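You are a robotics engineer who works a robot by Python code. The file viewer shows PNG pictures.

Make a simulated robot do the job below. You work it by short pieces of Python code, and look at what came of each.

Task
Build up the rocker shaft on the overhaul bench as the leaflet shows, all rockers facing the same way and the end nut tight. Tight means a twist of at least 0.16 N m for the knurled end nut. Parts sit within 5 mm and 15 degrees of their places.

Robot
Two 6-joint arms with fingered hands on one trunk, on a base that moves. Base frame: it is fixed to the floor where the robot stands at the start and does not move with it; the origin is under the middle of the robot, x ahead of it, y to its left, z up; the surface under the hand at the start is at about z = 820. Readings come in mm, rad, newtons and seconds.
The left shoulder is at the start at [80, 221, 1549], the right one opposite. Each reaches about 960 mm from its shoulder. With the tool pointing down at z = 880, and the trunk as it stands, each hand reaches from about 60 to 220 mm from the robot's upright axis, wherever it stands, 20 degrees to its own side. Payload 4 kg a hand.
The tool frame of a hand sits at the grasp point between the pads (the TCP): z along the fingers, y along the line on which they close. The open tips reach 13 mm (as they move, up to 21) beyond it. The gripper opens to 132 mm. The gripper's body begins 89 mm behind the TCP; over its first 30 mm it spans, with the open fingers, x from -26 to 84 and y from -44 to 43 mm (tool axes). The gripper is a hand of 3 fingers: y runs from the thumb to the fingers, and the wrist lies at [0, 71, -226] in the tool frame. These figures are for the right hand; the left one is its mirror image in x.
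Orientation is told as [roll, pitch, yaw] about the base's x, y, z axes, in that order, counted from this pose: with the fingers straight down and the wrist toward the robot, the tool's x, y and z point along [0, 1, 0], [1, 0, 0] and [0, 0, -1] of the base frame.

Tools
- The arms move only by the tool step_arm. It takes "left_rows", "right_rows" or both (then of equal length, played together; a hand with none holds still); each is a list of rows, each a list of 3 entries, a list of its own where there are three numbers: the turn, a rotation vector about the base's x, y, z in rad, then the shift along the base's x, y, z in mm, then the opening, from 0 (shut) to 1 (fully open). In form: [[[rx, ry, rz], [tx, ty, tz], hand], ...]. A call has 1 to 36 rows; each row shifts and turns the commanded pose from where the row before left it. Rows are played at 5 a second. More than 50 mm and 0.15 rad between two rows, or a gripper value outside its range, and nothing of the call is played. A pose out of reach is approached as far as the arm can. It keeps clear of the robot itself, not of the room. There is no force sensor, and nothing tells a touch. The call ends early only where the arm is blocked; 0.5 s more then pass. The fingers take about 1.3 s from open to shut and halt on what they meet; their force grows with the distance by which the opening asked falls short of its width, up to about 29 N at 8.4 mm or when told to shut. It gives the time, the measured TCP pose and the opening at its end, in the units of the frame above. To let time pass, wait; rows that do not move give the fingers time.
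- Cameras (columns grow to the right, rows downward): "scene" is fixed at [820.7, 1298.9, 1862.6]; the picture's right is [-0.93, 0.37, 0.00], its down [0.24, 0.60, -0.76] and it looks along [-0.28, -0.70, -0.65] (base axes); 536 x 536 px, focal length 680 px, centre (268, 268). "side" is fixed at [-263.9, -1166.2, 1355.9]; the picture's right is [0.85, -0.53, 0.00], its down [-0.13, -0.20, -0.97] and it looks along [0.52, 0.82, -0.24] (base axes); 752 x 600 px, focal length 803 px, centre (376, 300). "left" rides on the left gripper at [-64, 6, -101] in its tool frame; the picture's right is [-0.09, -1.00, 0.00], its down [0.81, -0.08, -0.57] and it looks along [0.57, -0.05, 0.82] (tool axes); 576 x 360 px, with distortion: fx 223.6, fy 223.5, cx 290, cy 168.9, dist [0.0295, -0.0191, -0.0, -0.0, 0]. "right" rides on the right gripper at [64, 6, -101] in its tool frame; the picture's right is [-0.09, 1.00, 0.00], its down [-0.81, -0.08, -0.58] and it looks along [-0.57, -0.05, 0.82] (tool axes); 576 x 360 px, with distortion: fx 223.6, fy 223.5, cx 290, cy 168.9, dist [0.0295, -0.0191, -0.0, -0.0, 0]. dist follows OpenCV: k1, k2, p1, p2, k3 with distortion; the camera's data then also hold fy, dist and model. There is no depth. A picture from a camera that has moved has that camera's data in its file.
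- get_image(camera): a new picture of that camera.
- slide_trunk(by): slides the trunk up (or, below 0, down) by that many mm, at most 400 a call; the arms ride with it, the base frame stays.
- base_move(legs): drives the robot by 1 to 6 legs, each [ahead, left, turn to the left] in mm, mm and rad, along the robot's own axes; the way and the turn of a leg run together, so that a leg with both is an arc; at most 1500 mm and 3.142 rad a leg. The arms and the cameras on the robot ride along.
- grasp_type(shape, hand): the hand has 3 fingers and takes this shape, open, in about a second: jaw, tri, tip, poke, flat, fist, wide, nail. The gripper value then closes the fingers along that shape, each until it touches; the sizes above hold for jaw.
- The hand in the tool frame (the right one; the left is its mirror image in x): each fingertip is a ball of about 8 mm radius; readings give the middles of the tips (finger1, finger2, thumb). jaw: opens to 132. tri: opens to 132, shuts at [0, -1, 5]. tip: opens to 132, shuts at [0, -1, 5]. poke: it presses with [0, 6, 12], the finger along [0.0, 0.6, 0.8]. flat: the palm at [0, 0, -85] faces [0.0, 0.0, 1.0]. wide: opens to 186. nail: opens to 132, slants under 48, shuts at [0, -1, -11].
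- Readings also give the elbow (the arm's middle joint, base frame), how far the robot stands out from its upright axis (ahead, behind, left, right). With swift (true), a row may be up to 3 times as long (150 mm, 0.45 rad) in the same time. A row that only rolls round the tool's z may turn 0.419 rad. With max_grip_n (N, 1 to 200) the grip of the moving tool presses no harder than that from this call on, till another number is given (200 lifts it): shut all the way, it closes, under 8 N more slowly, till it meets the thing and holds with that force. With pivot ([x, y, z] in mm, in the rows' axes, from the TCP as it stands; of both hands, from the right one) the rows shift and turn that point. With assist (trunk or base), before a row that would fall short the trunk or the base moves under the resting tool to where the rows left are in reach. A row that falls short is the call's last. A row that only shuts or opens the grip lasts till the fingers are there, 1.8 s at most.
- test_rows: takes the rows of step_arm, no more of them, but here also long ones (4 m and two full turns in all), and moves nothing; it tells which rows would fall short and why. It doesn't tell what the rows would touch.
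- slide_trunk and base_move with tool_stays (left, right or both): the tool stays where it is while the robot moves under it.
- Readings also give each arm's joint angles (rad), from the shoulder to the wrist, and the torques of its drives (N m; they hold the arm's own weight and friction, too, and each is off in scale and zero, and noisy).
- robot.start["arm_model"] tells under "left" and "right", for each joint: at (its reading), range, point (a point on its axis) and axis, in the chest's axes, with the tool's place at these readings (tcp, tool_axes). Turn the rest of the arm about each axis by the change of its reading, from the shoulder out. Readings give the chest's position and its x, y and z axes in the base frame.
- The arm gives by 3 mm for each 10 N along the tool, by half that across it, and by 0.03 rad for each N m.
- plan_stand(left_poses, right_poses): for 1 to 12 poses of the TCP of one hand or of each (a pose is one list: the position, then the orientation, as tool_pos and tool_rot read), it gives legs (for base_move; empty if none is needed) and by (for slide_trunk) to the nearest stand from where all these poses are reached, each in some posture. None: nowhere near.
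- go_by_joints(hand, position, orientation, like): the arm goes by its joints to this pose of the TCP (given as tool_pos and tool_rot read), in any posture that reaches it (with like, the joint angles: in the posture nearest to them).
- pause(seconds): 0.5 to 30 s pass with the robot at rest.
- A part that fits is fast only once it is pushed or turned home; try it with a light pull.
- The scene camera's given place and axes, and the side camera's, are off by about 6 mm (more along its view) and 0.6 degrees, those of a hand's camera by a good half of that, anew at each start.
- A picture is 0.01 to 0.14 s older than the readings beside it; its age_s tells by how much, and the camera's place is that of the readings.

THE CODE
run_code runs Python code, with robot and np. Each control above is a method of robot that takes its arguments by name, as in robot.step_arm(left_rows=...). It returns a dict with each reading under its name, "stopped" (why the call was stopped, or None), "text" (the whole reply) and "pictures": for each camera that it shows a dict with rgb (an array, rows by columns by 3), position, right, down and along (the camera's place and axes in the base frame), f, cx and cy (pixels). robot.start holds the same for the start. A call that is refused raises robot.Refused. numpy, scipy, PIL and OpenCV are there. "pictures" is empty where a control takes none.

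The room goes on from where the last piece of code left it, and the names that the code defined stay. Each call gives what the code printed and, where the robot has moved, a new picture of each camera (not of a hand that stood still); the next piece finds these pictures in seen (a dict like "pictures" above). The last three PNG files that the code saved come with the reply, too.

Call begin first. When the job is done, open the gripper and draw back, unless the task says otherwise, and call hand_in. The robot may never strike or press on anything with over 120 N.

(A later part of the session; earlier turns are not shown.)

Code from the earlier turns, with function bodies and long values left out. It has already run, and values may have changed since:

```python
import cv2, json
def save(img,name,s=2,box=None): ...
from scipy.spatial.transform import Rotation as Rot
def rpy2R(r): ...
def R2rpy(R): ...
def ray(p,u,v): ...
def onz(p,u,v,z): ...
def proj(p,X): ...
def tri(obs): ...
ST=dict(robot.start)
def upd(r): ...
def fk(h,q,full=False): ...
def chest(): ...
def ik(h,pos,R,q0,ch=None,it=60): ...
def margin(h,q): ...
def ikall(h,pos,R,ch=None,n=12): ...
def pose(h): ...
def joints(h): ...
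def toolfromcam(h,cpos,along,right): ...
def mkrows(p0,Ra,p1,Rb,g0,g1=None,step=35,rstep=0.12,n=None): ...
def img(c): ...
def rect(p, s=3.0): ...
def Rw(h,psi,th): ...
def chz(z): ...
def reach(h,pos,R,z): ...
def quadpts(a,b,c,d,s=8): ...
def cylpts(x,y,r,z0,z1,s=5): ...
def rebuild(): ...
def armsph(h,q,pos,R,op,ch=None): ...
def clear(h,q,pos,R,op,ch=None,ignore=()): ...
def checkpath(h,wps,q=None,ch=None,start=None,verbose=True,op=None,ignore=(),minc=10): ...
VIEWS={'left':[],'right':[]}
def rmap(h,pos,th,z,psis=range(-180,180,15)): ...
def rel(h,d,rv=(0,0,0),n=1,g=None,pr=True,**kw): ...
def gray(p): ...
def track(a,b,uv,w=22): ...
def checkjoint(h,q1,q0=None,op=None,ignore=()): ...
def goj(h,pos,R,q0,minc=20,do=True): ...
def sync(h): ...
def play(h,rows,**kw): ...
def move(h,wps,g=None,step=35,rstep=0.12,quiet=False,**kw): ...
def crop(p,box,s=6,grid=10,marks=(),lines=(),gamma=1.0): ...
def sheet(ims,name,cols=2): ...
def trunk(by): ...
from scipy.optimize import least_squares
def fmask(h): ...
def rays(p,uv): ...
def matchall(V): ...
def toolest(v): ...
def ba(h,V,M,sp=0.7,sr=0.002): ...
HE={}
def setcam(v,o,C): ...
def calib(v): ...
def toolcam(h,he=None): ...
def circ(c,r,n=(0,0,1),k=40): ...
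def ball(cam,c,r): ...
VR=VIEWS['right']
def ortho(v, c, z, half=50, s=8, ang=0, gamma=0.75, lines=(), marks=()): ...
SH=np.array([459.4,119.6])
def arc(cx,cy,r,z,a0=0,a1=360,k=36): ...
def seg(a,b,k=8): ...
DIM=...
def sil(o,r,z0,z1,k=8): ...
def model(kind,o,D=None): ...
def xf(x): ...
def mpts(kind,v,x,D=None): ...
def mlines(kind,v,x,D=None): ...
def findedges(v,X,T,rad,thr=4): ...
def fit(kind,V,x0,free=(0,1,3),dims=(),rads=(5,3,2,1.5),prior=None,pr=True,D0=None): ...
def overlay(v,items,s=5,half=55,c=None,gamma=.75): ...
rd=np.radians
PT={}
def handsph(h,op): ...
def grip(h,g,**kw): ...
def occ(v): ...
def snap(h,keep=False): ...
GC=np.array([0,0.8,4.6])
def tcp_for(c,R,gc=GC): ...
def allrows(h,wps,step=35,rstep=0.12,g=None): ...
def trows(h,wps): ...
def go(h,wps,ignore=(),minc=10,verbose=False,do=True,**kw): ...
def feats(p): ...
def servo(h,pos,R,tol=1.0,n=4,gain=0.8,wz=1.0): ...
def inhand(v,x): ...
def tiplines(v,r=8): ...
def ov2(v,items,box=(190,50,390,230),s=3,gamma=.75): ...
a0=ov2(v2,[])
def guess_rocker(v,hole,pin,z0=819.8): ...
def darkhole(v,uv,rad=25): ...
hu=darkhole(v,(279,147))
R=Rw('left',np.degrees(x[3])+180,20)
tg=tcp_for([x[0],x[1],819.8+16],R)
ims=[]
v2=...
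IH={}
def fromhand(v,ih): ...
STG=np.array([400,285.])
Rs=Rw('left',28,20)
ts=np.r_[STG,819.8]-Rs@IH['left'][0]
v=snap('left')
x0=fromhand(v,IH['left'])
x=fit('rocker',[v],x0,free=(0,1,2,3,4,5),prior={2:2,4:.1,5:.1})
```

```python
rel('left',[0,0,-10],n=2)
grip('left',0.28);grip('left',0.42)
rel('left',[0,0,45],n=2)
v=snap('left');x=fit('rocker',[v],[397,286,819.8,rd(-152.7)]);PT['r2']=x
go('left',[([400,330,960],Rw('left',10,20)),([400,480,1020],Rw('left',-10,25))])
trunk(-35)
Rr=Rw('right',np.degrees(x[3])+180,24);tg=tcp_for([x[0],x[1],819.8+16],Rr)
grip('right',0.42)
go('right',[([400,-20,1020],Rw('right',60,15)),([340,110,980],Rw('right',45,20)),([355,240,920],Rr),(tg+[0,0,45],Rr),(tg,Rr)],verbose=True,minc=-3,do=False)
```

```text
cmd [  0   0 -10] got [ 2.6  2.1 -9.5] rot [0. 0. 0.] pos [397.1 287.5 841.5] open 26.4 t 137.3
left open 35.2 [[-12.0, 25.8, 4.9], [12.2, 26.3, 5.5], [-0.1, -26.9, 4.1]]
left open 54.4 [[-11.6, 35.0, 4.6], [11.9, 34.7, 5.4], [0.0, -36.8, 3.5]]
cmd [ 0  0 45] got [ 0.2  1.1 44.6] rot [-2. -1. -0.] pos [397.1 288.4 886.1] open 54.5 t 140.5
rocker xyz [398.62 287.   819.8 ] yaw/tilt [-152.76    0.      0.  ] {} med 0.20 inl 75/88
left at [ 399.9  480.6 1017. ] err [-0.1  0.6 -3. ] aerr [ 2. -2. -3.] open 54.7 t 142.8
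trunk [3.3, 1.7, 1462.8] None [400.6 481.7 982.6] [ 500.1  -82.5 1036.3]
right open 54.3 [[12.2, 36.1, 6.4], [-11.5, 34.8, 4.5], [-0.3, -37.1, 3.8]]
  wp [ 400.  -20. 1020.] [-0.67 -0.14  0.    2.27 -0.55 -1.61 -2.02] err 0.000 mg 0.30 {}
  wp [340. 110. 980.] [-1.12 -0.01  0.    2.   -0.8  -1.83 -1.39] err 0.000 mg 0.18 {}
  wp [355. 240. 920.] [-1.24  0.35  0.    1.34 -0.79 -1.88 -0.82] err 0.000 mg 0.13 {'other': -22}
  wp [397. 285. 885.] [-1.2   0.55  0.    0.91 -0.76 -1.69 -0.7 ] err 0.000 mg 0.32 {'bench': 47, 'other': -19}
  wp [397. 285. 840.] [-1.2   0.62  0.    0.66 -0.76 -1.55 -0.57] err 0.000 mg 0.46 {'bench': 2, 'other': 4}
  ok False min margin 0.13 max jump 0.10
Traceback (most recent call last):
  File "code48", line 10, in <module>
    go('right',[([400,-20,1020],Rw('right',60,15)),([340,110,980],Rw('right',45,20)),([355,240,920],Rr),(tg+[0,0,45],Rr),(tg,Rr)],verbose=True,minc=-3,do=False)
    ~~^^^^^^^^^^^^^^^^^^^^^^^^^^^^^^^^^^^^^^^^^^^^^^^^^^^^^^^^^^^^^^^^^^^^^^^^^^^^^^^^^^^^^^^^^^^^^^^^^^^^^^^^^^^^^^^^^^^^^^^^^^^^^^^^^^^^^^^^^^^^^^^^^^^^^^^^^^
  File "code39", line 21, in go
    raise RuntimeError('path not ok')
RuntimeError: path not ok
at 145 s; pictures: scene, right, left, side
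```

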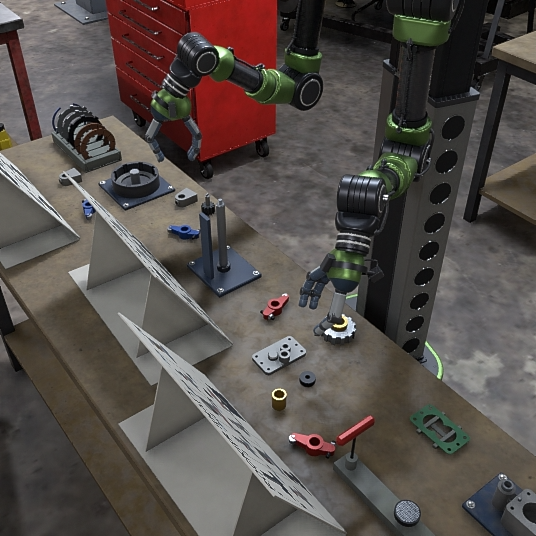

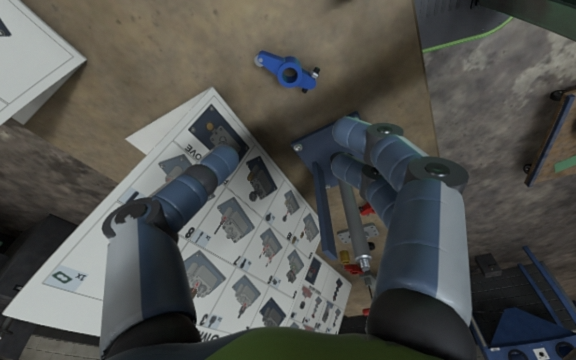

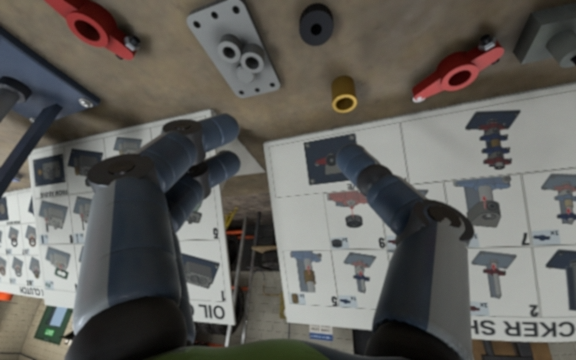

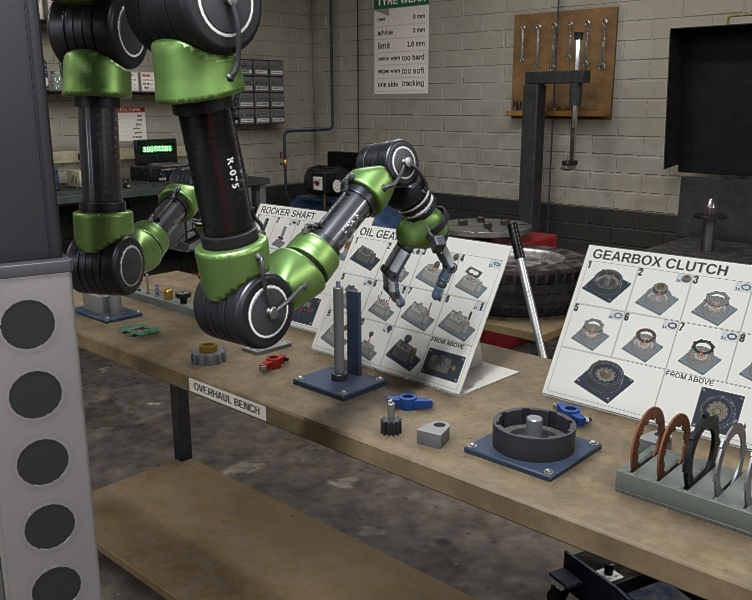

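```python
LPARK=([230,680,1040],Rw('left',40,25))
go('left',[LPARK],verbose=True)
wp=[([400,-20,1020],Rw('right',60,15)),([350,110,970],Rw('right',50,20)),([365,240,900],Rw('right',35,24)),(tg+[0,0,40],Rr)]
go('right',wp+[(tg,Rr)],verbose=True,minc=-3,do=False)
go('right',wp)
v=snap('right');x=fit('rocker',[v],PT['r2']);fit('rocker',[v],x,free=(0,1,2,3))
sheet([ov2(v,[('rocker',x)],box=(190,10,390,190))],'a.png',1)
```

```text
wp [ 230.  680. 1040.] [ 1.22  0.05  0.    2.09 -0.41 -1.44 -2.03] err 0.000 mg 0.47 {}
  ok True min margin 0.38 max jump 0.03
left at [ 231.   677.7 1041.1] err [ 1.  -2.3  1.1] aerr [-5.  7.  2.] open 54.7 t 146.9
  wp [ 400.  -20. 1020.] [-0.67 -0.14  0.    2.27 -0.55 -1.61 -2.02] err 0.000 mg 0.30 {}
  wp [350. 110. 970.] [-1.08 -0.03  0.    1.99 -0.76 -1.73 -1.45] err 0.000 mg 0.28 {}
  wp [365. 240. 900.] [-1.22  0.31  0.    1.33 -0.8  -1.73 -0.91] err 0.000 mg 0.28 {'other': 40}
  wp [397. 285. 880.] [-1.2   0.56  0.    0.89 -0.76 -1.67 -0.69] err 0.000 mg 0.33 {'bench': 42, 'other': 41}
  wp [397. 285. 840.] [-1.2   0.62  0.    0.66 -0.76 -1.55 -0.57] err 0.000 mg 0.45 {'bench': 2, 'other': 48}
  ok True min margin 0.26 max jump 0.13
right at [398.5 283.9 877.4] err [ 1.18 -1.53 -2.6 ] aerr [-4. -3. -1.] open 54.5 t 150.6
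rocker xyz [396.68 286.58 819.8 ] yaw/tilt [-152.09    0.      0.  ] {} med 0.21 inl 71/88
rocker xyz [398.   287.13 818.35] yaw/tilt [-152.46    0.      0.  ] {} med 0.10 inl 73/88
at 151 s; pictures: scene, right, left, side, a.png
```

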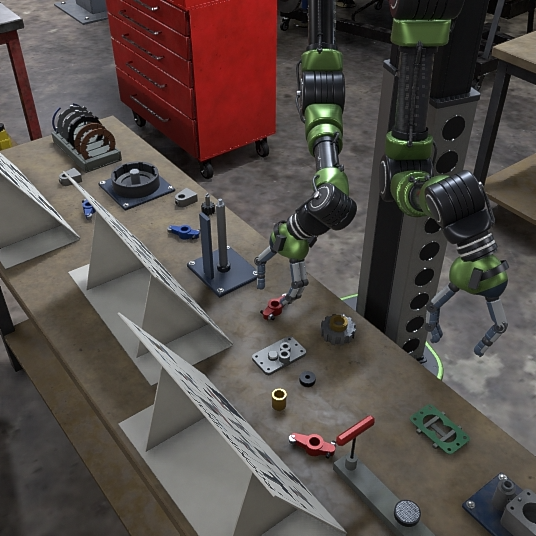

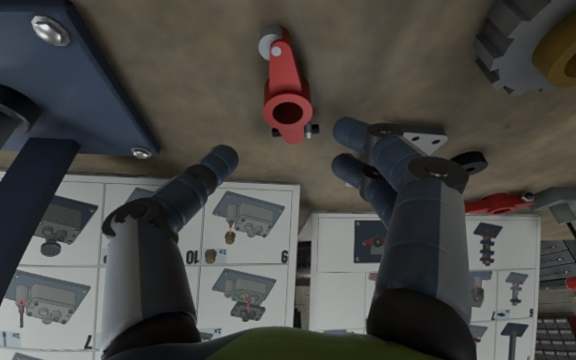

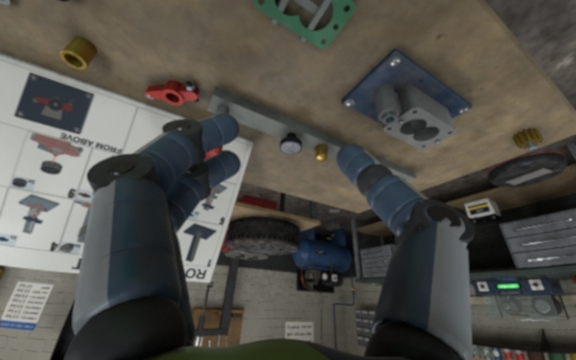

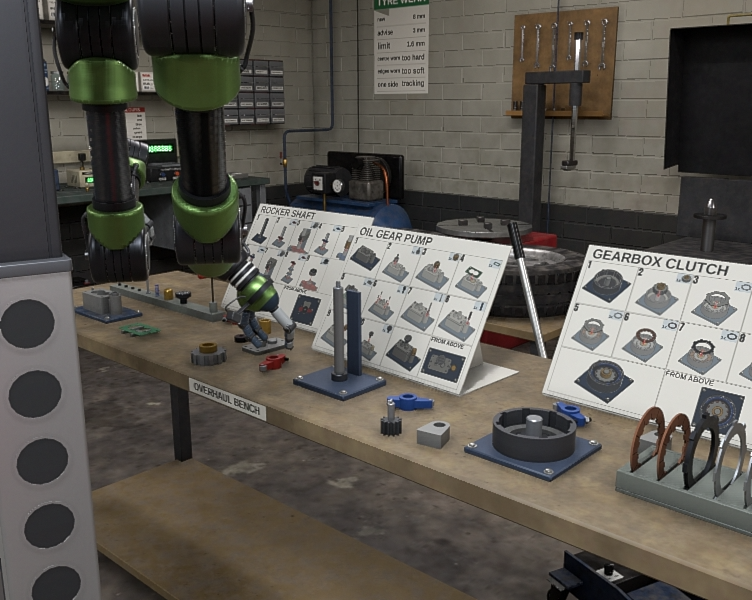

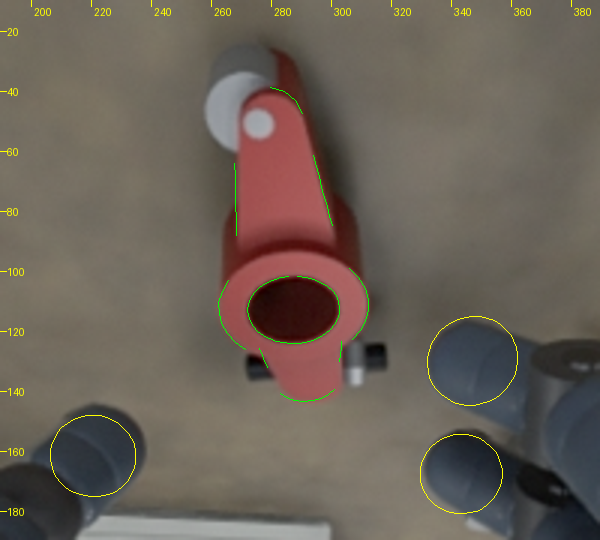

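```python
ZB=819.6
def pickup(h,kind,x,R,hz,gs,off=np.zeros(3),gc=GC,pre=10,minc=-3,ignore=()):
    def target(x):
        c,Q=xf(x);return tcp_for(np.r_[c[:2],ZB+hz]+Q@off,R,gc)
    x=np.array(x,float);x[2]=ZB;fr=(0,1,3) if kind in('rocker','ped') else (0,1)
    tg=target(x)
    go(h,[(tg+[0,0,pre],R)],minc=minc,ignore=ignore,quiet=True);v=servo(h,tg+[0,0,pre],R,2.0,n=2)
    x1=fit(kind,[v],x,free=fr)
    assert np.linalg.norm(x1[:2]-x[:2])<5
    x=x1;tg=target(x)
    rel(h,tg-v['T'][0],n=2,pr=False)
    for i in range(5):
        v=snap(h);x=fit(kind,[v],x,free=fr,pr=False);e=target(x)-v['T'][0]
        if np.linalg.norm(e[:2])<1.1 and abs(e[2])<0.9: break
        if i<4: rel(h,e*.7,pr=False)
    print('residual',e,i)
    for g in gs: rel(h,[0,0,0],g=g,pr=False,max_grip_n=200)
    upd(robot.pause(seconds=0.5))
    v=snap(h);x=fit(kind,[v],x,free=fr);IH[h]=inhand(v,x)
    print('held: open',ST[h+'_opening'],v['tips'].ravel(),'in hand',IH[h][0])
    return v,x
v,x=pickup('right','rocker',x,Rr,15.5,(0.33,0.27,0.22,0.18))
a0=ov2(v,[('rocker',x)],box=(210,60,370,210))
rel('right',[0,0,16],n=2);upd(robot.pause(seconds=1))
v=snap('right');x0=fromhand(v,IH['right']);print(x0[:3],np.degrees(x0[3:]))
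x=fit('rocker',[v],x0,free=(0,1,2,3,4,5),prior={2:2,4:.1,5:.1})
sheet([a0,ov2(v,[('rocker',x0)],box=(210,60,370,210))],'a.png')
```

```text
servo 1 err [-1.03 -0.11 -0.01] aerr [-4. -2. -0.]
rocker xyz [395.5  287.36 819.6 ] yaw/tilt [-151.72    0.      0.  ] {} med 0.29 inl 67/88
residual [-0.23 -0.52  0.41] 2
rocker xyz [396.  289.3 819.6] yaw/tilt [-146.06    0.      0.  ] {} med 0.11 inl 43/88
held: open 26.7 [ 12.3  20.8   4.4 -12.1  21.9   5.5  -0.1 -19.4   3.1] in hand [ 6.4   2.63 18.48]
cmd [ 0  0 16] got [-1.2  1.5 17.9] rot [0. 0. 0.] pos [394.8 287.6 857.1] open 27.2 t 160.8
[394.93 290.33 837.77] [-146.09    0.01   -0.02]
rocker xyz [395.98 290.24 837.45] yaw/tilt [-146.53   -0.19   -2.4 ] {} med 0.06 inl 43/88
at 162 s; pictures: scene, right, side, a.png
```

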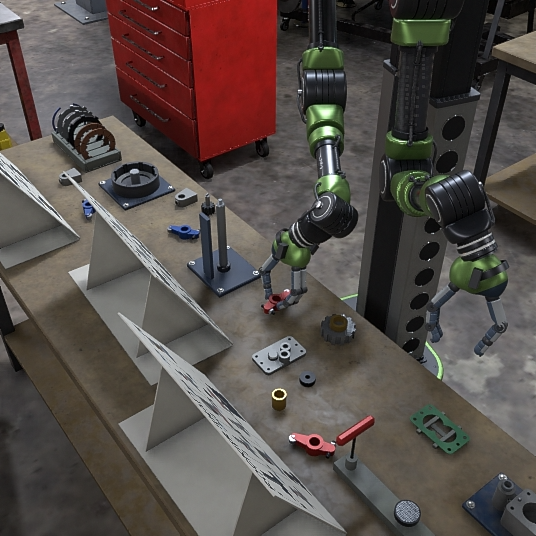

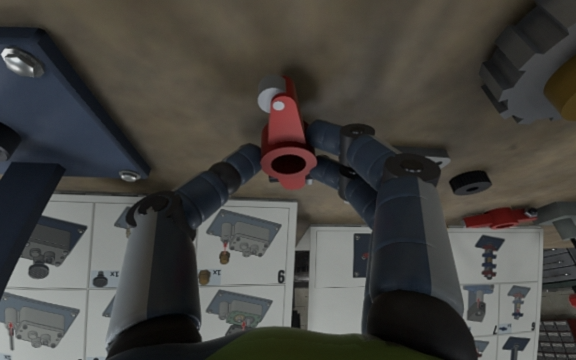

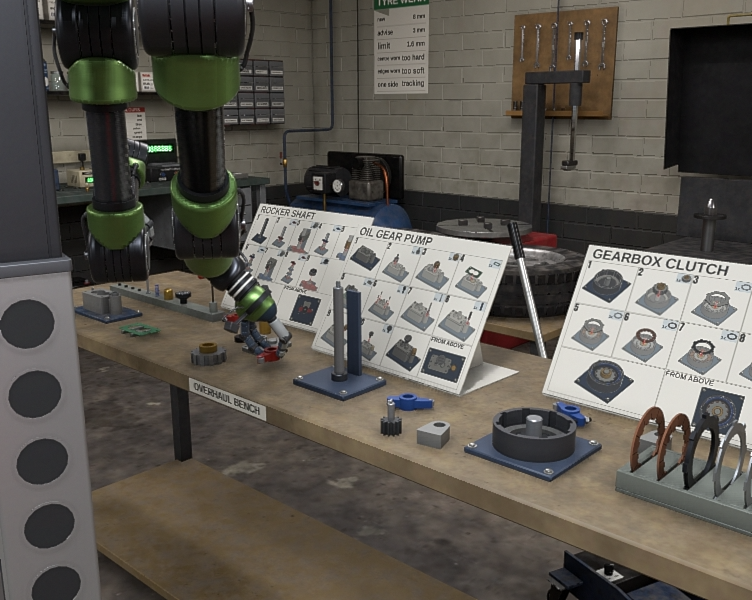

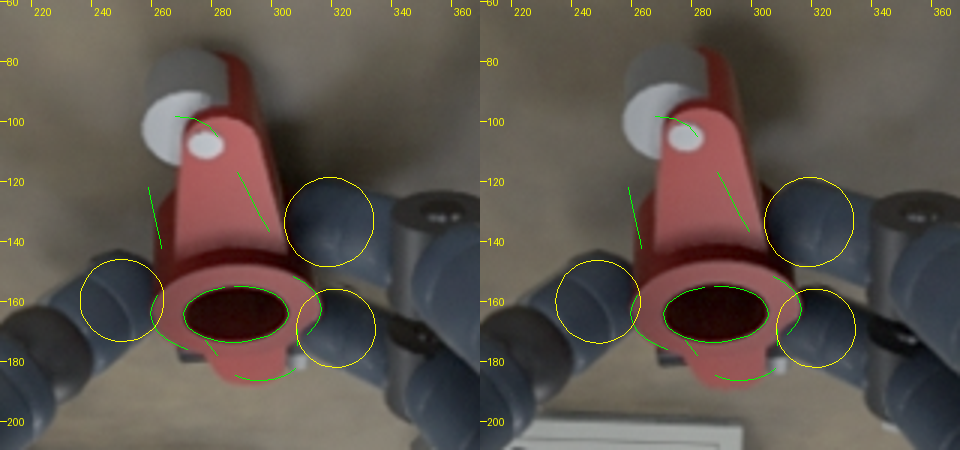

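```python
DIM.update(zb=5,xq=39.8,yq=2.0,rq=2.6,zq=18.2,rr=6.6,zr=16,zr0=6,SHt=31.7,NH=12.3,shl=60)
def inside(kind,X,D,m=0.25):
    x,y,z=X[...,0],X[...,1],X[...,2];r=np.hypot(x,y)
    if kind=='rocker':
        zz=(z>D['zb']+m)&(z<D['za']-m)
        o=(r<D['ro']-m)&(r>D['rh']+m)&(z>m)&(z<D['H']-m)
        o|=zz&(x>10)&(x<D['xp'])&(np.abs(y)<D['w']+(D['rp']-D['w'])*(x-10)/(D['xp']-10)-m)|zz&(np.hypot(x-D['xp'],y)<D['rp']-m)
        o|=zz&(x<-10)&(x>-D['xa'])&(np.abs(y)<D['w']+(D['ra']-D['w'])*(-x-10)/(D['xa']-10)-m)|zz&(np.hypot(x+D['xa'],y)<D['ra']-m)
        o|=(np.hypot(x-D['xq'],y-D['yq'])<D['rr']-m)&(z>D['zr0']+m)&(z<D['zr']-m)
        rs=np.hypot(x+30,z-11);o|=(rs<4)&(y>-21)&(y<17)|(rs<7)&(y>-15)&(y<-8)
        return o
    if kind=='ped':
        zz=(z>m)&(z<D['PH']-m)&(r>D['rh']+m)
        return zz&((r<D['pr']-m)|(y>0)&(y<D['pf']-m)&(np.abs(x)<D['pr']+(D['pw']-D['pr'])*y/36.5-m))|(np.hypot(x,z-12)<7.5)&(y<-14)&(y>-20)
    if kind=='spacer': return (r<D['sr']-m)&(r>D['rh']+m)&(z>m)&(z<D['SHt']-m)
    if kind=='nut': return (r<D['nr']-m)&(r>D['nh']+m)&(z>m)&(z<D['NH']-m)
    if kind=='shaft': return (r<D['shr']-m)&(z<-1.5)&(z>-200)|(r<D['shr']-1.5-m)&(z<-m)&(z>-2)|(r<D['str']-.5-m)&(z<11.3-m)&(z>-1)
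def silc(o,cx,cy,r,z0,z1,k=6):
    return [(a+[cx,cy,0],b) for a,b in sil(o-[cx,cy,0],r,z0,z1,k)]
def model(kind,o,D=None):
    D=DIM if D is None else D
    if kind=='rocker':
        w=D['w'];L=[arc(0,0,D['rh'],D['H']),arc(0,0,D['ro'],D['H'],k=48),arc(0,0,D['ro'],0,k=48),arc(D['xq'],D['yq'],D['rq'],D['zq'],k=12),arc(D['xq'],D['yq'],D['rr'],D['zr'],k=20),arc(D['xq'],D['yq'],D['rr'],D['zr0'],k=20)]
        wp=lambda x:w+(D['rp']-w)*(x-10)/(D['xp']-10);wa=lambda x:w+(D['ra']-w)*(x-10)/(D['xa']-10)
        for z in(D['za'],D['zb']):
            L+=[arc(-D['xa'],0,D['ra'],z,100,260,10),arc(D['xp'],0,D['rp'],z,-80,0,5)]
            for s in(1,-1): L+=[seg((15,s*wp(15),z),(36,s*wp(36),z),10),seg((-15,s*wa(15),z),(-28,s*wa(28),z),6)]
        L+=silc(o,0,0,D['ro'],1.5,D['H']-1.5,10)+silc(o,D['xq'],D['yq'],D['rr'],D['zr0']+1.5,D['zr']-1.5,4)+silc(o,-D['xa'],0,D['ra'],D['zb']+1.5,D['za']-1.5,5)
    elif kind=='ped':
        L=[arc(0,0,D['rh'],D['PH'])]
        for z in(0,D['PH']):
            L+=[arc(0,0,D['pr'],z,180,360,22),seg((-D['pw']+3,D['pf'],z),(D['pw']-3,D['pf'],z),14)]
            for s in(1,-1): L.append(seg((s*D['pr'],0,z),(s*(D['pr']+(D['pw']-D['pr'])*33/36.5),33,z),12))
        L+=silc(o,0,0,D['pr'],2,D['PH']-2,8)
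        for s in(1,-1): L+=silc(o,s*(D['pw']-2.1),D['pf']-1.8,1.8,2,D['PH']-2,8)
    elif kind=='spacer':
        L=[arc(0,0,D['rh'],D['SHt']),arc(0,0,D['sr'],D['SHt']),arc(0,0,D['sr'],0)]+silc(o,0,0,D['sr'],2,D['SHt']-2,12)
    elif kind=='nut':
        L=[arc(0,0,D['nh'],D['NH'],k=18),arc(0,0,D['nr'],D['NH']),arc(0,0,D['nr'],0)]+silc(o,0,0,D['nr'],2,D['NH']-2,5)
    elif kind=='shaft':
        av=np.degrees(np.arctan2(o[1],o[0]))
        L=sil(o,D['shr'],-D['shl'],-3,24)+sil(o,D['str'],2,8,5)
    return L
def opts(kind,o,D):
    L=model(kind,o,D);return np.vstack([a for a,b in L]),np.vstack([b for a,b in L])
def visible(kind,v,x,D,others=()):
    t,R=xf(x);o=R.T@(v['position']-t);X,T=opts(kind,o,D)
    d=o-X;d/=np.linalg.norm(d,axis=1)[:,None];s=np.r_[np.arange(0,20,.5),np.arange(20,90,1.)]
    Q=X[:,None]+s[None,:,None]*d[:,None]
    vis=~inside(kind,Q,D).any(1)
    # drop silhouette lines that lie within a flat face or against the own body on both sides
    if kind in('rocker','ped'):
        ver=np.abs(T[:,2])>.9;n=np.cross(d,[0,0,1]);n/=np.linalg.norm(n,axis=1)[:,None]+1e-9
        both=inside(kind,X+1.2*n,D,0)&inside(kind,X-1.2*n,D,0)
        s2=np.arange(-30,30,1.)
        hit=lambda Y:inside(kind,Y[:,None]+s2[None,:,None]*d[:,None],D,0).any(1)
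        vis&=~(ver&hit(X+1.2*n)&hit(X-1.2*n))
    W=Q@R.T+t
    for k2,x2 in others:
        t2,R2=xf(x2);vis&=~inside(k2,(W-t2)@R2,D,-0.8).any(1)
    if v.get('sph') is not None:
        Xw=X@R.T+t;dw=d@R.T;C,r=v['sph'];rel_=C[None]-Xw[:,None];al=np.einsum('nmk,nk->nm',rel_,dw)
        dist=np.sqrt(np.maximum((rel_**2).sum(2)-np.maximum(al,0)**2,0))
        vis&=~((dist<r[None]+0.8)&(al>-3)&(al<np.linalg.norm(o))).any(1)
    return o,vis
def fingersph(h,T,tips):
    L=[]
    for k,c in enumerate(tips):
        sy=1 if k<2 else -1;w=abs(c[1]);kk=np.interp(w*2-16,[0,30,132],[44,53,64])
        for t in np.linspace(0,1,12): L.append([c[0],sy*(w*(1-t)+kk*t+(6 if k<2 else 1)*np.sin(np.pi*t)),c[2]*(1-t)-45*t,8.8+min(1,2.5*t)*4.5])
        for t in np.linspace(.2,1,5): L.append([c[0],sy*(kk*(1-t)+30*t),-45*(1-t)-92*t,13])
    L=np.array(L);return L[:,:3]@T[1].T+T[0],L[:,3]
def snap(h,keep=False):
    p=img(h);p['tool']=pose(h);p['q']=joints(h);p['tips']=np.array(ST[h+'_fingertips']);p['h']=h
    calib(p);m=np.zeros((360,576),np.uint8);m[322 if h=='right' else 335:]=1;p['occ']=m
    o='left' if h=='right' else 'right'
    A=fingersph(h,p['T'],p['tips']);B=fingersph(o,pose(o),np.array(ST[o+'_fingertips']))
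    p['sph']=(np.vstack([A[0],B[0]]),np.r_[A[1],B[1]+1])
    if keep: VIEWS[h].append(p)
    return p
LAST={}
def fit(kind,V,x0,free=(0,1,3),dims=(),rads=(5,3,2,1.5),prior=None,pr=True,D0=None,others=(),xs=None):
    x=np.array(list(x0)+[0]*(6-len(x0)),float);D=dict(DIM);D.update(D0 or {});free=list(free);xs=x.copy() if xs is None else xs
    def unpack(y):
        x2=x.copy();x2[free]=y[:len(free)];D2=dict(D);D2.update(zip(dims,y[len(free):]));return x2,D2
    for rad in rads:
        E=[];t,R=xf(x)
        for v in V:
            o,vis=visible(kind,v,x,D,others);X,T=opts(kind,o,D)
            if vis.sum()<2: continue
            E.append((v,o,vis,X[vis],findedges(v,X[vis]@R.T+t,T[vis]@R.T,rad)))
        def res(y):
            x2,D2=unpack(y);t,R=xf(x2)
            r=np.concatenate([((proj(v,(opts(kind,o,D2)[0][vis] if dims else X)@R.T+t)-e[0])*e[1]).sum(1)*e[2] for v,o,vis,X,e in E])
            if prior: r=np.r_[r,[0.3*(x2[k]-xs[k])/s for k,s in prior.items()]]
            return r
        s=least_squares(res,np.r_[x[free],[D[k] for k in dims]],loss='cauchy' if rad<=2 else 'soft_l1',f_scale=0.4,x_scale=[1 if k<3 else .03 for k in free]+[1]*len(dims))
        x,D=unpack(s.x)
    w=np.concatenate([e[4][2] for e in E]);r=np.abs(s.fun[:len(w)][w>0]/w[w>0])
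    LAST.update(score=float((w[w>0]*np.exp(-(r/.6)**2)).sum()),D=D)
    if pr: print(kind,'xyz',x[:3],'yaw/tilt',np.degrees(x[3:]),{k:round(float(D[k]),2) for k in dims} or '','med %.2f inl %d/%d'%(np.median(r),(r<.6).sum(),len(w)))
    return x
def rfit(kind,V,x0,dy=(0,-5,5,-10,10),dp=(0,),pr=True,**kw):
    best=None;x0=np.array(list(x0)+[0]*(6-len(x0)),float)
    for a in (dy if kind in('rocker','ped') else (0,)):
        for d in ([(0,0)] if dp==(0,) else [(0,0)]+[(s*i,s*j) for s in dp if s for i,j in((1,0),(-1,0),(0,1),(0,-1))]):
            x=fit(kind,V,x0+[d[0],d[1],0,rd(a),0,0],pr=False,xs=x0,**kw)
            if best is None or LAST['score']>best[0]: best=(LAST['score'],x)
    kw['rads']=(1.5,)
    return fit(kind,V,best[1],pr=pr,xs=x0,**kw)
def mdots(kind,v,x,others=()):
    o,vis=visible(kind,v,x,DIM,others);t,R=xf(x)
    return np.atleast_2d(proj(v,opts(kind,o,DIM)[0][vis]@R.T+t)) if vis.any() else np.zeros((0,2))
def ov(v,items,half=(80,75),s=3,gamma=.7,c=None):
    M=[];cols=['lime','cyan','magenta','orange']
    for i,(k,x) in enumerate(items): M+=[(a,b,cols[i%4]) for a,b in mdots(k,v,x,[it for j,it in enumerate(items) if j!=i])]
    u,w=proj(v,c) if c is not None else proj(v,np.array(items[0][1][:3])+[0,0,12])
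    return crop(v,(int(u-half[0]),int(w-half[1]),int(u+half[0]),int(w+half[1])),s,grid=20,marks=M,gamma=gamma)
PT['b1']=fit('rocker',VR[5:9],PT['b1'],free=(0,1,2,3),dims=('rh','ro','za','zb','xp','rp','xa','ra','w','xq','yq','rq','zq','rr','zr','zr0','H'))
D1=LAST['D']
fit('ped',VR[7:9],PT['p1'],free=(0,1,2,3),dims=('rh','pr','pf','pw','PH'))
fit('ped',VR[10:11],PT['p2'],free=(0,1,3),dims=('rh','pr','pf','pw','PH'))
v=snap('right');x=rfit('rocker',[v],x0,free=(0,1,2,3,4,5),prior={2:2,4:.1,5:.1})
sheet([ov(v,[('rocker',x)],s=4),ov(VR[8],[('rocker',PT['b1'])],s=6,half=(50,50))],'a.png')
```

```text
rocker xyz [503.54 -50.28 819.71] yaw/tilt [-42.84   0.     0.  ] {'rh': 9.85, 'ro': 15.97, 'za': 16.51, 'zb': 3.43, 'xp': 38.44, 'rp': 6.1, 'xa': 29.78, 'ra': 7.93, 'w': 10.65, 'xq': 39.74, 'yq': 2.96, 'rq': 442.7, 'zq': -1444.93, 'rr': 7.1, 'zr': 15.29, 'zr0': 4.83, 'H': 21.69} med 0.16 inl 682/793
ped xyz [ 470.35 -189.05  843.69] yaw/tilt [115.19   0.     0.  ] {'rh': 9.86, 'pr': 17.04, 'pf': 36.9, 'pw': 22.26, 'PH': -0.02} med 0.10 inl 320/382
ped xyz [ 736.16 -402.28  819.4 ] yaw/tilt [106.05   0.     0.  ] {'rh': 9.25, 'pr': 16.16, 'pf': 34.56, 'pw': 21.35, 'PH': 36.28} med 0.11 inl 130/150
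rocker xyz [396.75 290.94 836.97] yaw/tilt [-154.51    0.69   -2.6 ]  med 0.17 inl 122/187
at 162 s; pictures: a.png
```

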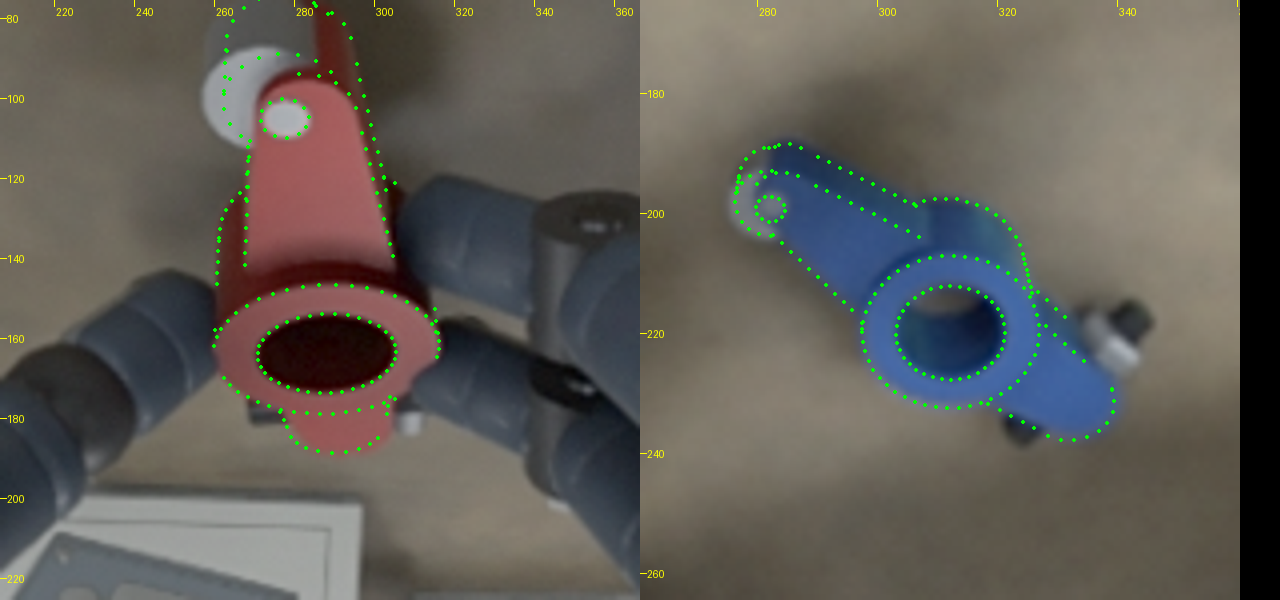

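```python
DIM.update(yq=3,rr=7,zr=15.5,zr0=5,zq=17.5,za=17,zb=4,rp=6,xp=38.5,ra=8)
for it in range(2):
    PT['b1']=fit('rocker',VR[5:9],PT['b1'],free=(0,1,2,3),rads=(2,1.5),dims=('za','xp','rp','xa','ra','w','xq','yq','rr','zr'))
    DIM.update({k:float(LAST['D'][k]) for k in('za','xp','rp','xa','ra','w','xq','yq','rr','zr')})
    fit('rocker',VR[5:9],PT['b1'],free=(0,1,2,3),rads=(2,1.5),dims=('rq','zq','zb','zr0'))
    DIM.update({k:float(LAST['D'][k]) for k in('rq','zq','zb','zr0')})
print(DIM)
for k in range(5,9): fit('rocker',[VR[k]],PT['b1'],free=range(6),rads=(2,1.5))
for k in range(9,11): fit('rocker',[VR[k]],PT['b2'],free=range(6),rads=(2,1.5))
x=rfit('rocker',[v],x,free=(0,1,2,3,4,5),prior={2:2,4:.1,5:.1})
sheet([ov(v,[('rocker',x)],s=4,half=(60,75),c=x[:3]+[-8,0,12]),ov(VR[6],[('rocker',PT['b1'])],s=6,half=(60,50))],'a.png')
```

```text
rocker xyz [503.56 -50.26 819.36] yaw/tilt [-42.9   0.    0. ] {'za': 16.85, 'xp': 38.48, 'rp': 6.1, 'xa': 29.84, 'ra': 7.85, 'w': 10.7, 'xq': 39.74, 'yq': 2.87, 'rr': 7.14, 'zr': 15.75} med 0.17 inl 703/794
rocker xyz [503.55 -50.27 819.39] yaw/tilt [-42.88   0.     0.  ] {'rq': 2.99, 'zq': 16.74, 'zb': 3.78, 'zr0': 5.5} med 0.17 inl 708/794
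rocker xyz [503.55 -50.27 819.41] yaw/tilt [-42.89   0.     0.  ] {'za': 16.82, 'xp': 38.46, 'rp': 6.09, 'xa': 29.86, 'ra': 7.84, 'w': 10.68, 'xq': 39.75, 'yq': 2.86, 'rr': 7.15, 'zr': 15.7} med 0.16 inl 708/793
rocker xyz [503.55 -50.27 819.41] yaw/tilt [-42.88   0.     0.  ] {'rq': 3.0, 'zq': 16.76, 'zb': 3.73, 'zr0': 5.65} med 0.17 inl 708/793
{'rh': 9.85, 'ro': 16, 'H': 22, 'za': 16.820155909055998, 'xp': 38.45719215602394, 'rp': 6.0850959286297694, 'xa': 29.86290535099061, 'ra': 7.8414665249264806, 'w': 10.680809347583505, 'pr': 17, 'pf': 37, 'pw': 22.3, 'PH': 24, 'sr': 14, 'SHt': 31.7, 'nr': 15.5, 'nh': 4.9, 'NH': 12.3, 'shr': 9.6, 'shl': 60, 'str': 4.6, 'zb': 3.7270162923529826, 'xq': 39.74828278143652, 'yq': 2.8567620003276826, 'rq': 2.9963147149272444, 'zq': 16.762392990044297, 'rr': 7.149070783844093, 'zr': 15.702460693848524, 'zr0': 5.646962842230592}
rocker xyz [503.9  -50.13 818.99] yaw/tilt [-43.01   0.21  -0.28]  med 0.10 inl 176/200
rocker xyz [503.45 -50.43 819.81] yaw/tilt [-43.07  -0.68   0.08]  med 0.13 inl 167/193
rocker xyz [503.57 -50.1  819.12] yaw/tilt [-42.43   0.3    0.17]  med 0.11 inl 180/197
rocker xyz [503.56 -50.06 818.85] yaw/tilt [-42.93   0.04  -0.3 ]  med 0.14 inl 184/205
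rocker xyz [ 706.52 -247.24  818.66] yaw/tilt [74.93  0.57 -1.26]  med 0.20 inl 169/201
rocker xyz [ 706.26 -246.75  818.87] yaw/tilt [75.23  0.96 -1.05]  med 0.19 inl 163/207
rocker xyz [396.74 290.95 837.02] yaw/tilt [-153.93    0.69   -2.79]  med 0.18 inl 121/187
at 162 s; pictures: a.png
```

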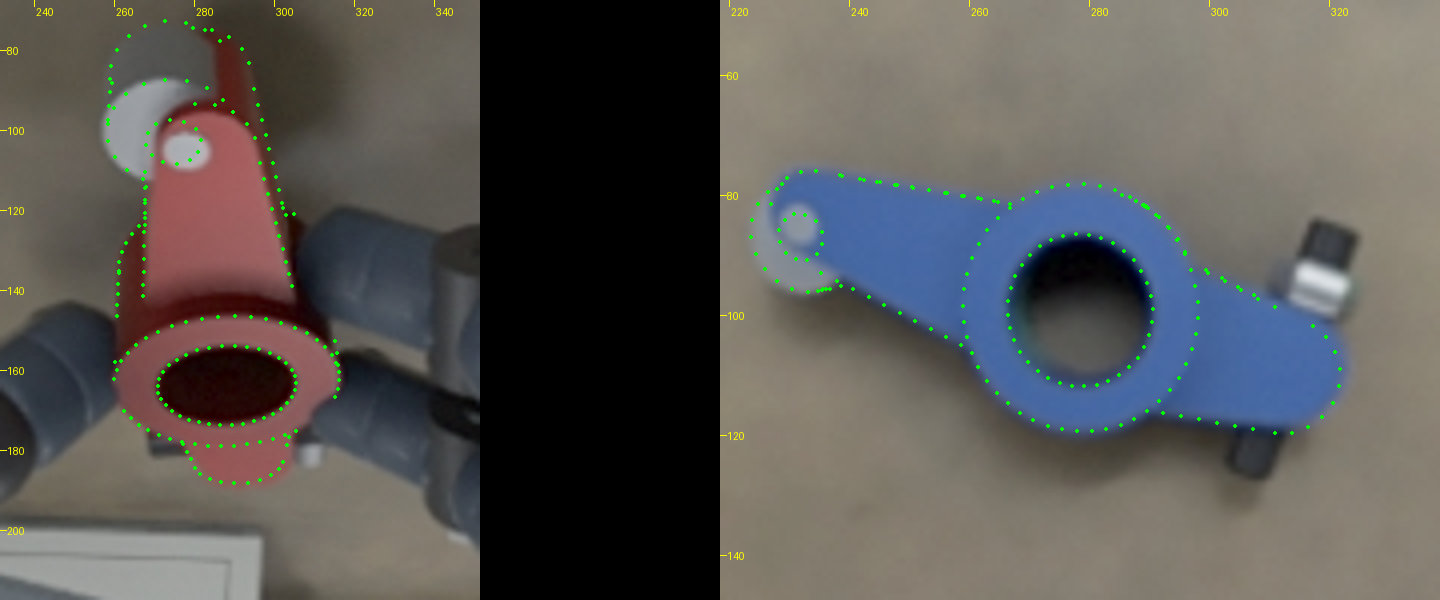

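```python
import inspect
DIM.update(xq2=39.8,yq2=1.8,zq=18.2,rq=2.6,yq=3.2)
_model=model
def model(kind,o,D=None):
    D=DIM if D is None else D
    L=_model(kind,o,D)
    if kind=='rocker': L[3]=arc(D['xq2'],D['yq2'],D['rq'],D['zq'],k=12)
    return L
for ds in(('xq2','yq2','zq','rq'),('za','xp','rp','xa','ra','w','xq','yq','rr','zr')):
    fit('rocker',VR[5:9],PT['b1'],free=(0,1,2,3),rads=(2,1.5),dims=ds);DIM.update({k:float(LAST['D'][k]) for k in ds})
x=rfit('rocker',[v],x,free=(0,1,2,3,4,5),prior={2:2,4:.1,5:.1});IH['right']=inhand(v,x)
def handfor(h,c,yaw):
    Q=Rot.from_rotvec([0,0,yaw]).as_matrix();R=Q@IH[h][1].T;return np.array(c,float)-R@IH[h][0],R
def psith(h,R):
    c=R[:,0]*(1 if h=='right' else -1);return np.degrees(np.arctan2(-c[1],-c[0])),np.degrees(np.arcsin(-c[2]))
YI=rd(-120)
t1,R1=handfor('right',np.r_[SH,1045],YI);print(t1,psith('right',R1))
go('right',[([375,250,900],None),([360,150,985],R1),([375,110,1065],R1),(t1,R1)],verbose=True,do=False)
checkpath('right',[(t1-[0,0,200],R1)],start=(t1,R1),q=ik('right',t1,R1,[-.8,0,0,2,-.6,-1.5,-1.8])[0],ignore=('other',))
```

```text
rocker xyz [503.55 -50.26 819.39] yaw/tilt [-43.01   0.     0.  ] {'xq2': 39.86, 'yq2': 1.23, 'zq': 18.09, 'rq': 2.23} med 0.16 inl 723/795
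rocker xyz [503.55 -50.27 819.4 ] yaw/tilt [-42.95   0.     0.  ] {'za': 16.85, 'xp': 38.52, 'rp': 6.03, 'xa': 29.88, 'ra': 7.8, 'w': 10.69, 'xq': 39.81, 'yq': 3.22, 'rr': 7.01, 'zr': 15.34} med 0.16 inl 725/793
rocker xyz [396.51 290.86 837.09] yaw/tilt [-153.78    0.57   -2.45]  med 0.18 inl 130/190
[ 460.39  116.22 1065.28] (np.float64(60.85330180784746), np.float64(21.63979656146486))
  wp [375. 250. 900.] [-1.22  0.4   0.    1.2  -0.78 -1.8  -0.78] err 0.000 mg 0.21 {'bench': 27, 'other': 40}
  wp [360. 150. 985.] [-1.07  0.03  0.    1.96 -0.69 -1.61 -1.59] err 0.000 mg 0.40 {'shaft': 41, 'other': 44}
  wp [ 375.  110. 1065.] [-0.98  0.05  0.    2.19 -0.67 -1.75 -1.81] err 0.000 mg 0.25 {'shaft': 43}
  wp [ 460.  116. 1065.] [-0.81  0.19  0.    2.01 -0.58 -1.64 -1.9 ] err 0.000 mg 0.36 {'shaft': 27}
  ok True min margin 0.21 max jump 0.11
  wp [460. 116. 865.] [-0.81  0.07  0.    1.56 -0.64 -1.17 -1.57] err 0.000 mg 0.84 {'shaft': 3, 'post': 10, 'plate': 18, 'bench': 27}
  ok False min margin 0.40 max jump 0.04
at 162 s; pictures: scene, side
```

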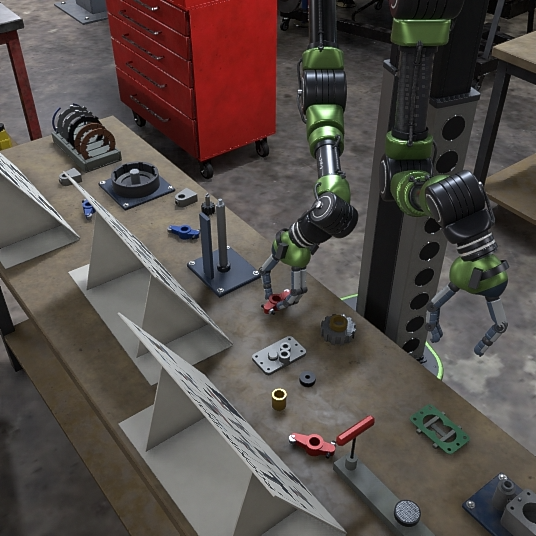

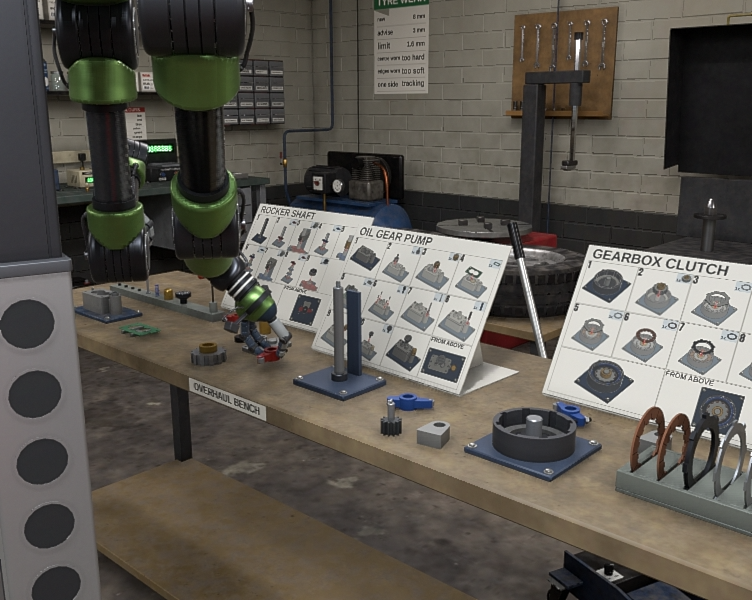

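```python
go('right',[([375,250,900],None),([360,150,985],R1),([375,110,1065],R1),(t1,R1)])
upd(robot.slide_trunk(by=60,tool_stays='right'));sync('left');sync('right');print(pose('right')[0],pose('left')[0],ST['chest position'])
def obspose(psi,th,dist,zc):
    R=Rw('left',psi,th);f=np.array([np.cos(rd(psi)),np.sin(rd(psi)),0])
    cam=np.r_[SH,zc]-f*dist;return cam-R@HE['left'][0],R
for c in((-30,35,235,1030),(-40,35,235,1030),(-35,25,225,1040),(-50,30,235,1030),(-35,35,235,1000)):
    t,R=obspose(*c);print(c,t)
    try: go('left',[([360,450,1050],Rw('left',0,25)),([350,290,1010],Rw('left',-20,25)),(t,R)],do=False,verbose=True)
    except RuntimeError as e: print(e)
```

```text
right at [ 461.8  115.9 1067.8] err [ 1.41 -0.32  2.52] aerr [ 2. -4.  2.] open 26.7 t 165.2
[ 460.6  115.4 1066.6] [ 229.6  677.3 1097.8] [3.2, 1.7, 1522.6]
(-30, 35, 235, 1030) [356.95 184.89 982.66]
  wp [ 360.  450. 1050.] [ 0.71 -0.33  0.    2.3  -0.3  -1.22 -2.13] err 0.000 mg 0.26 {}
  wp [ 350.  290. 1010.] [ 0.22 -0.61  0.    2.35 -0.44 -1.06 -1.9 ] err 0.000 mg 0.22 {}
  wp [357. 185. 983.] [-0.25 -0.68  0.    2.25 -0.68 -0.92 -1.38] err 0.000 mg 0.32 {}
  ok True min margin 0.21 max jump 0.07
left hand would fall short: row 10, 11, 12, 13, 14, 15, 16, 17 (row 10: the arm would meet the robot's body; short by 28.0 mm and 0.052 rad; another posture of the arm reaches the last pose; with assist the robot looks for a place from which the rows are in reach)
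would fall short
(-40, 35, 235, 1030) [369.85 201.69 982.66]
  wp [ 360.  450. 1050.] [ 0.71 -0.33  0.    2.3  -0.3  -1.22 -2.13] err 0.000 mg 0.26 {}
  wp [ 350.  290. 1010.] [ 0.22 -0.61  0.    2.35 -0.44 -1.06 -1.9 ] err 0.000 mg 0.22 {}
  wp [370. 202. 983.] [ 0.07 -0.65  0.    2.23 -0.25 -0.72 -1.99] err 0.000 mg 0.33 {}
  ok True min margin 0.21 max jump 0.06
left hand would fall short: row 10, 11, 12, 13, 14, 15, 16, 17 (row 10: the arm would meet the robot's body; short by 28.0 mm and 0.052 rad; another posture of the arm reaches the last pose; with assist the robot looks for a place from which the rows are in reach)
would fall short
(-35, 25, 225, 1040) [363.08 193.54 973.65]
  wp [ 360.  450. 1050.] [ 0.71 -0.33  0.    2.3  -0.3  -1.22 -2.13] err 0.000 mg 0.26 {}
  wp [ 350.  290. 1010.] [ 0.22 -0.61  0.    2.35 -0.44 -1.06 -1.9 ] err 0.000 mg 0.22 {}
  wp [363. 194. 974.] [-0.19 -0.59  0.    2.23 -0.55 -1.04 -1.7 ] err 0.000 mg 0.33 {}
  ok True min margin 0.21 max jump 0.06
left hand would fall short: row 10, 11, 12, 13, 14, 15, 16 (row 10: the arm would meet the robot's body; short by 28.0 mm and 0.052 rad; another posture of the arm reaches the last pose; with assist the robot looks for a place from which the rows are in reach)
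would fall short
(-50, 30, 235, 1030) [382.53 219.49 972.94]
  wp [ 360.  450. 1050.] [ 0.71 -0.33  0.    2.3  -0.3  -1.22 -2.13] err 0.000 mg 0.26 {}
  wp [ 350.  290. 1010.] [ 0.22 -0.61  0.    2.35 -0.44 -1.06 -1.9 ] err 0.000 mg 0.22 {}
  wp [383. 219. 973.] [ 0.22 -0.55  0.    2.19  0.06 -0.8  -2.49] err 0.000 mg 0.38 {}
  ok True min margin 0.21 max jump 0.09
left hand would fall short: row 10, 11, 12, 13, 14, 15, 16, 17, 18 (row 10: the arm would meet the robot's body; short by 28.0 mm and 0.052 rad; another posture of the arm reaches the last pose; with assist the robot looks for a place from which the rows are in reach)
would fall short
(-35, 35, 235, 1000) [363.04 193.57 952.66]
  wp [ 360.  450. 1050.] [ 0.71 -0.33  0.    2.3  -0.3  -1.22 -2.13] err 0.000 mg 0.26 {}
  wp [ 350.  290. 1010.] [ 0.22 -0.61  0.    2.35 -0.44 -1.06 -1.9 ] err 0.000 mg 0.22 {}
  wp [363. 194. 953.] [-0.08 -0.66  0.    2.15 -0.53 -0.72 -1.61] err 0.000 mg 0.42 {}
  ok True min margin 0.21 max jump 0.06
left hand would fall short: row 10, 11, 12, 13, 14, 15, 16, 17 (row 10: the arm would meet the robot's body; short by 28.0 mm and 0.052 rad; another posture of the arm reaches the last pose; with assist the robot looks for a place from which the rows are in reach)
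would fall short
at 167 s; pictures: scene, right, left, side
```

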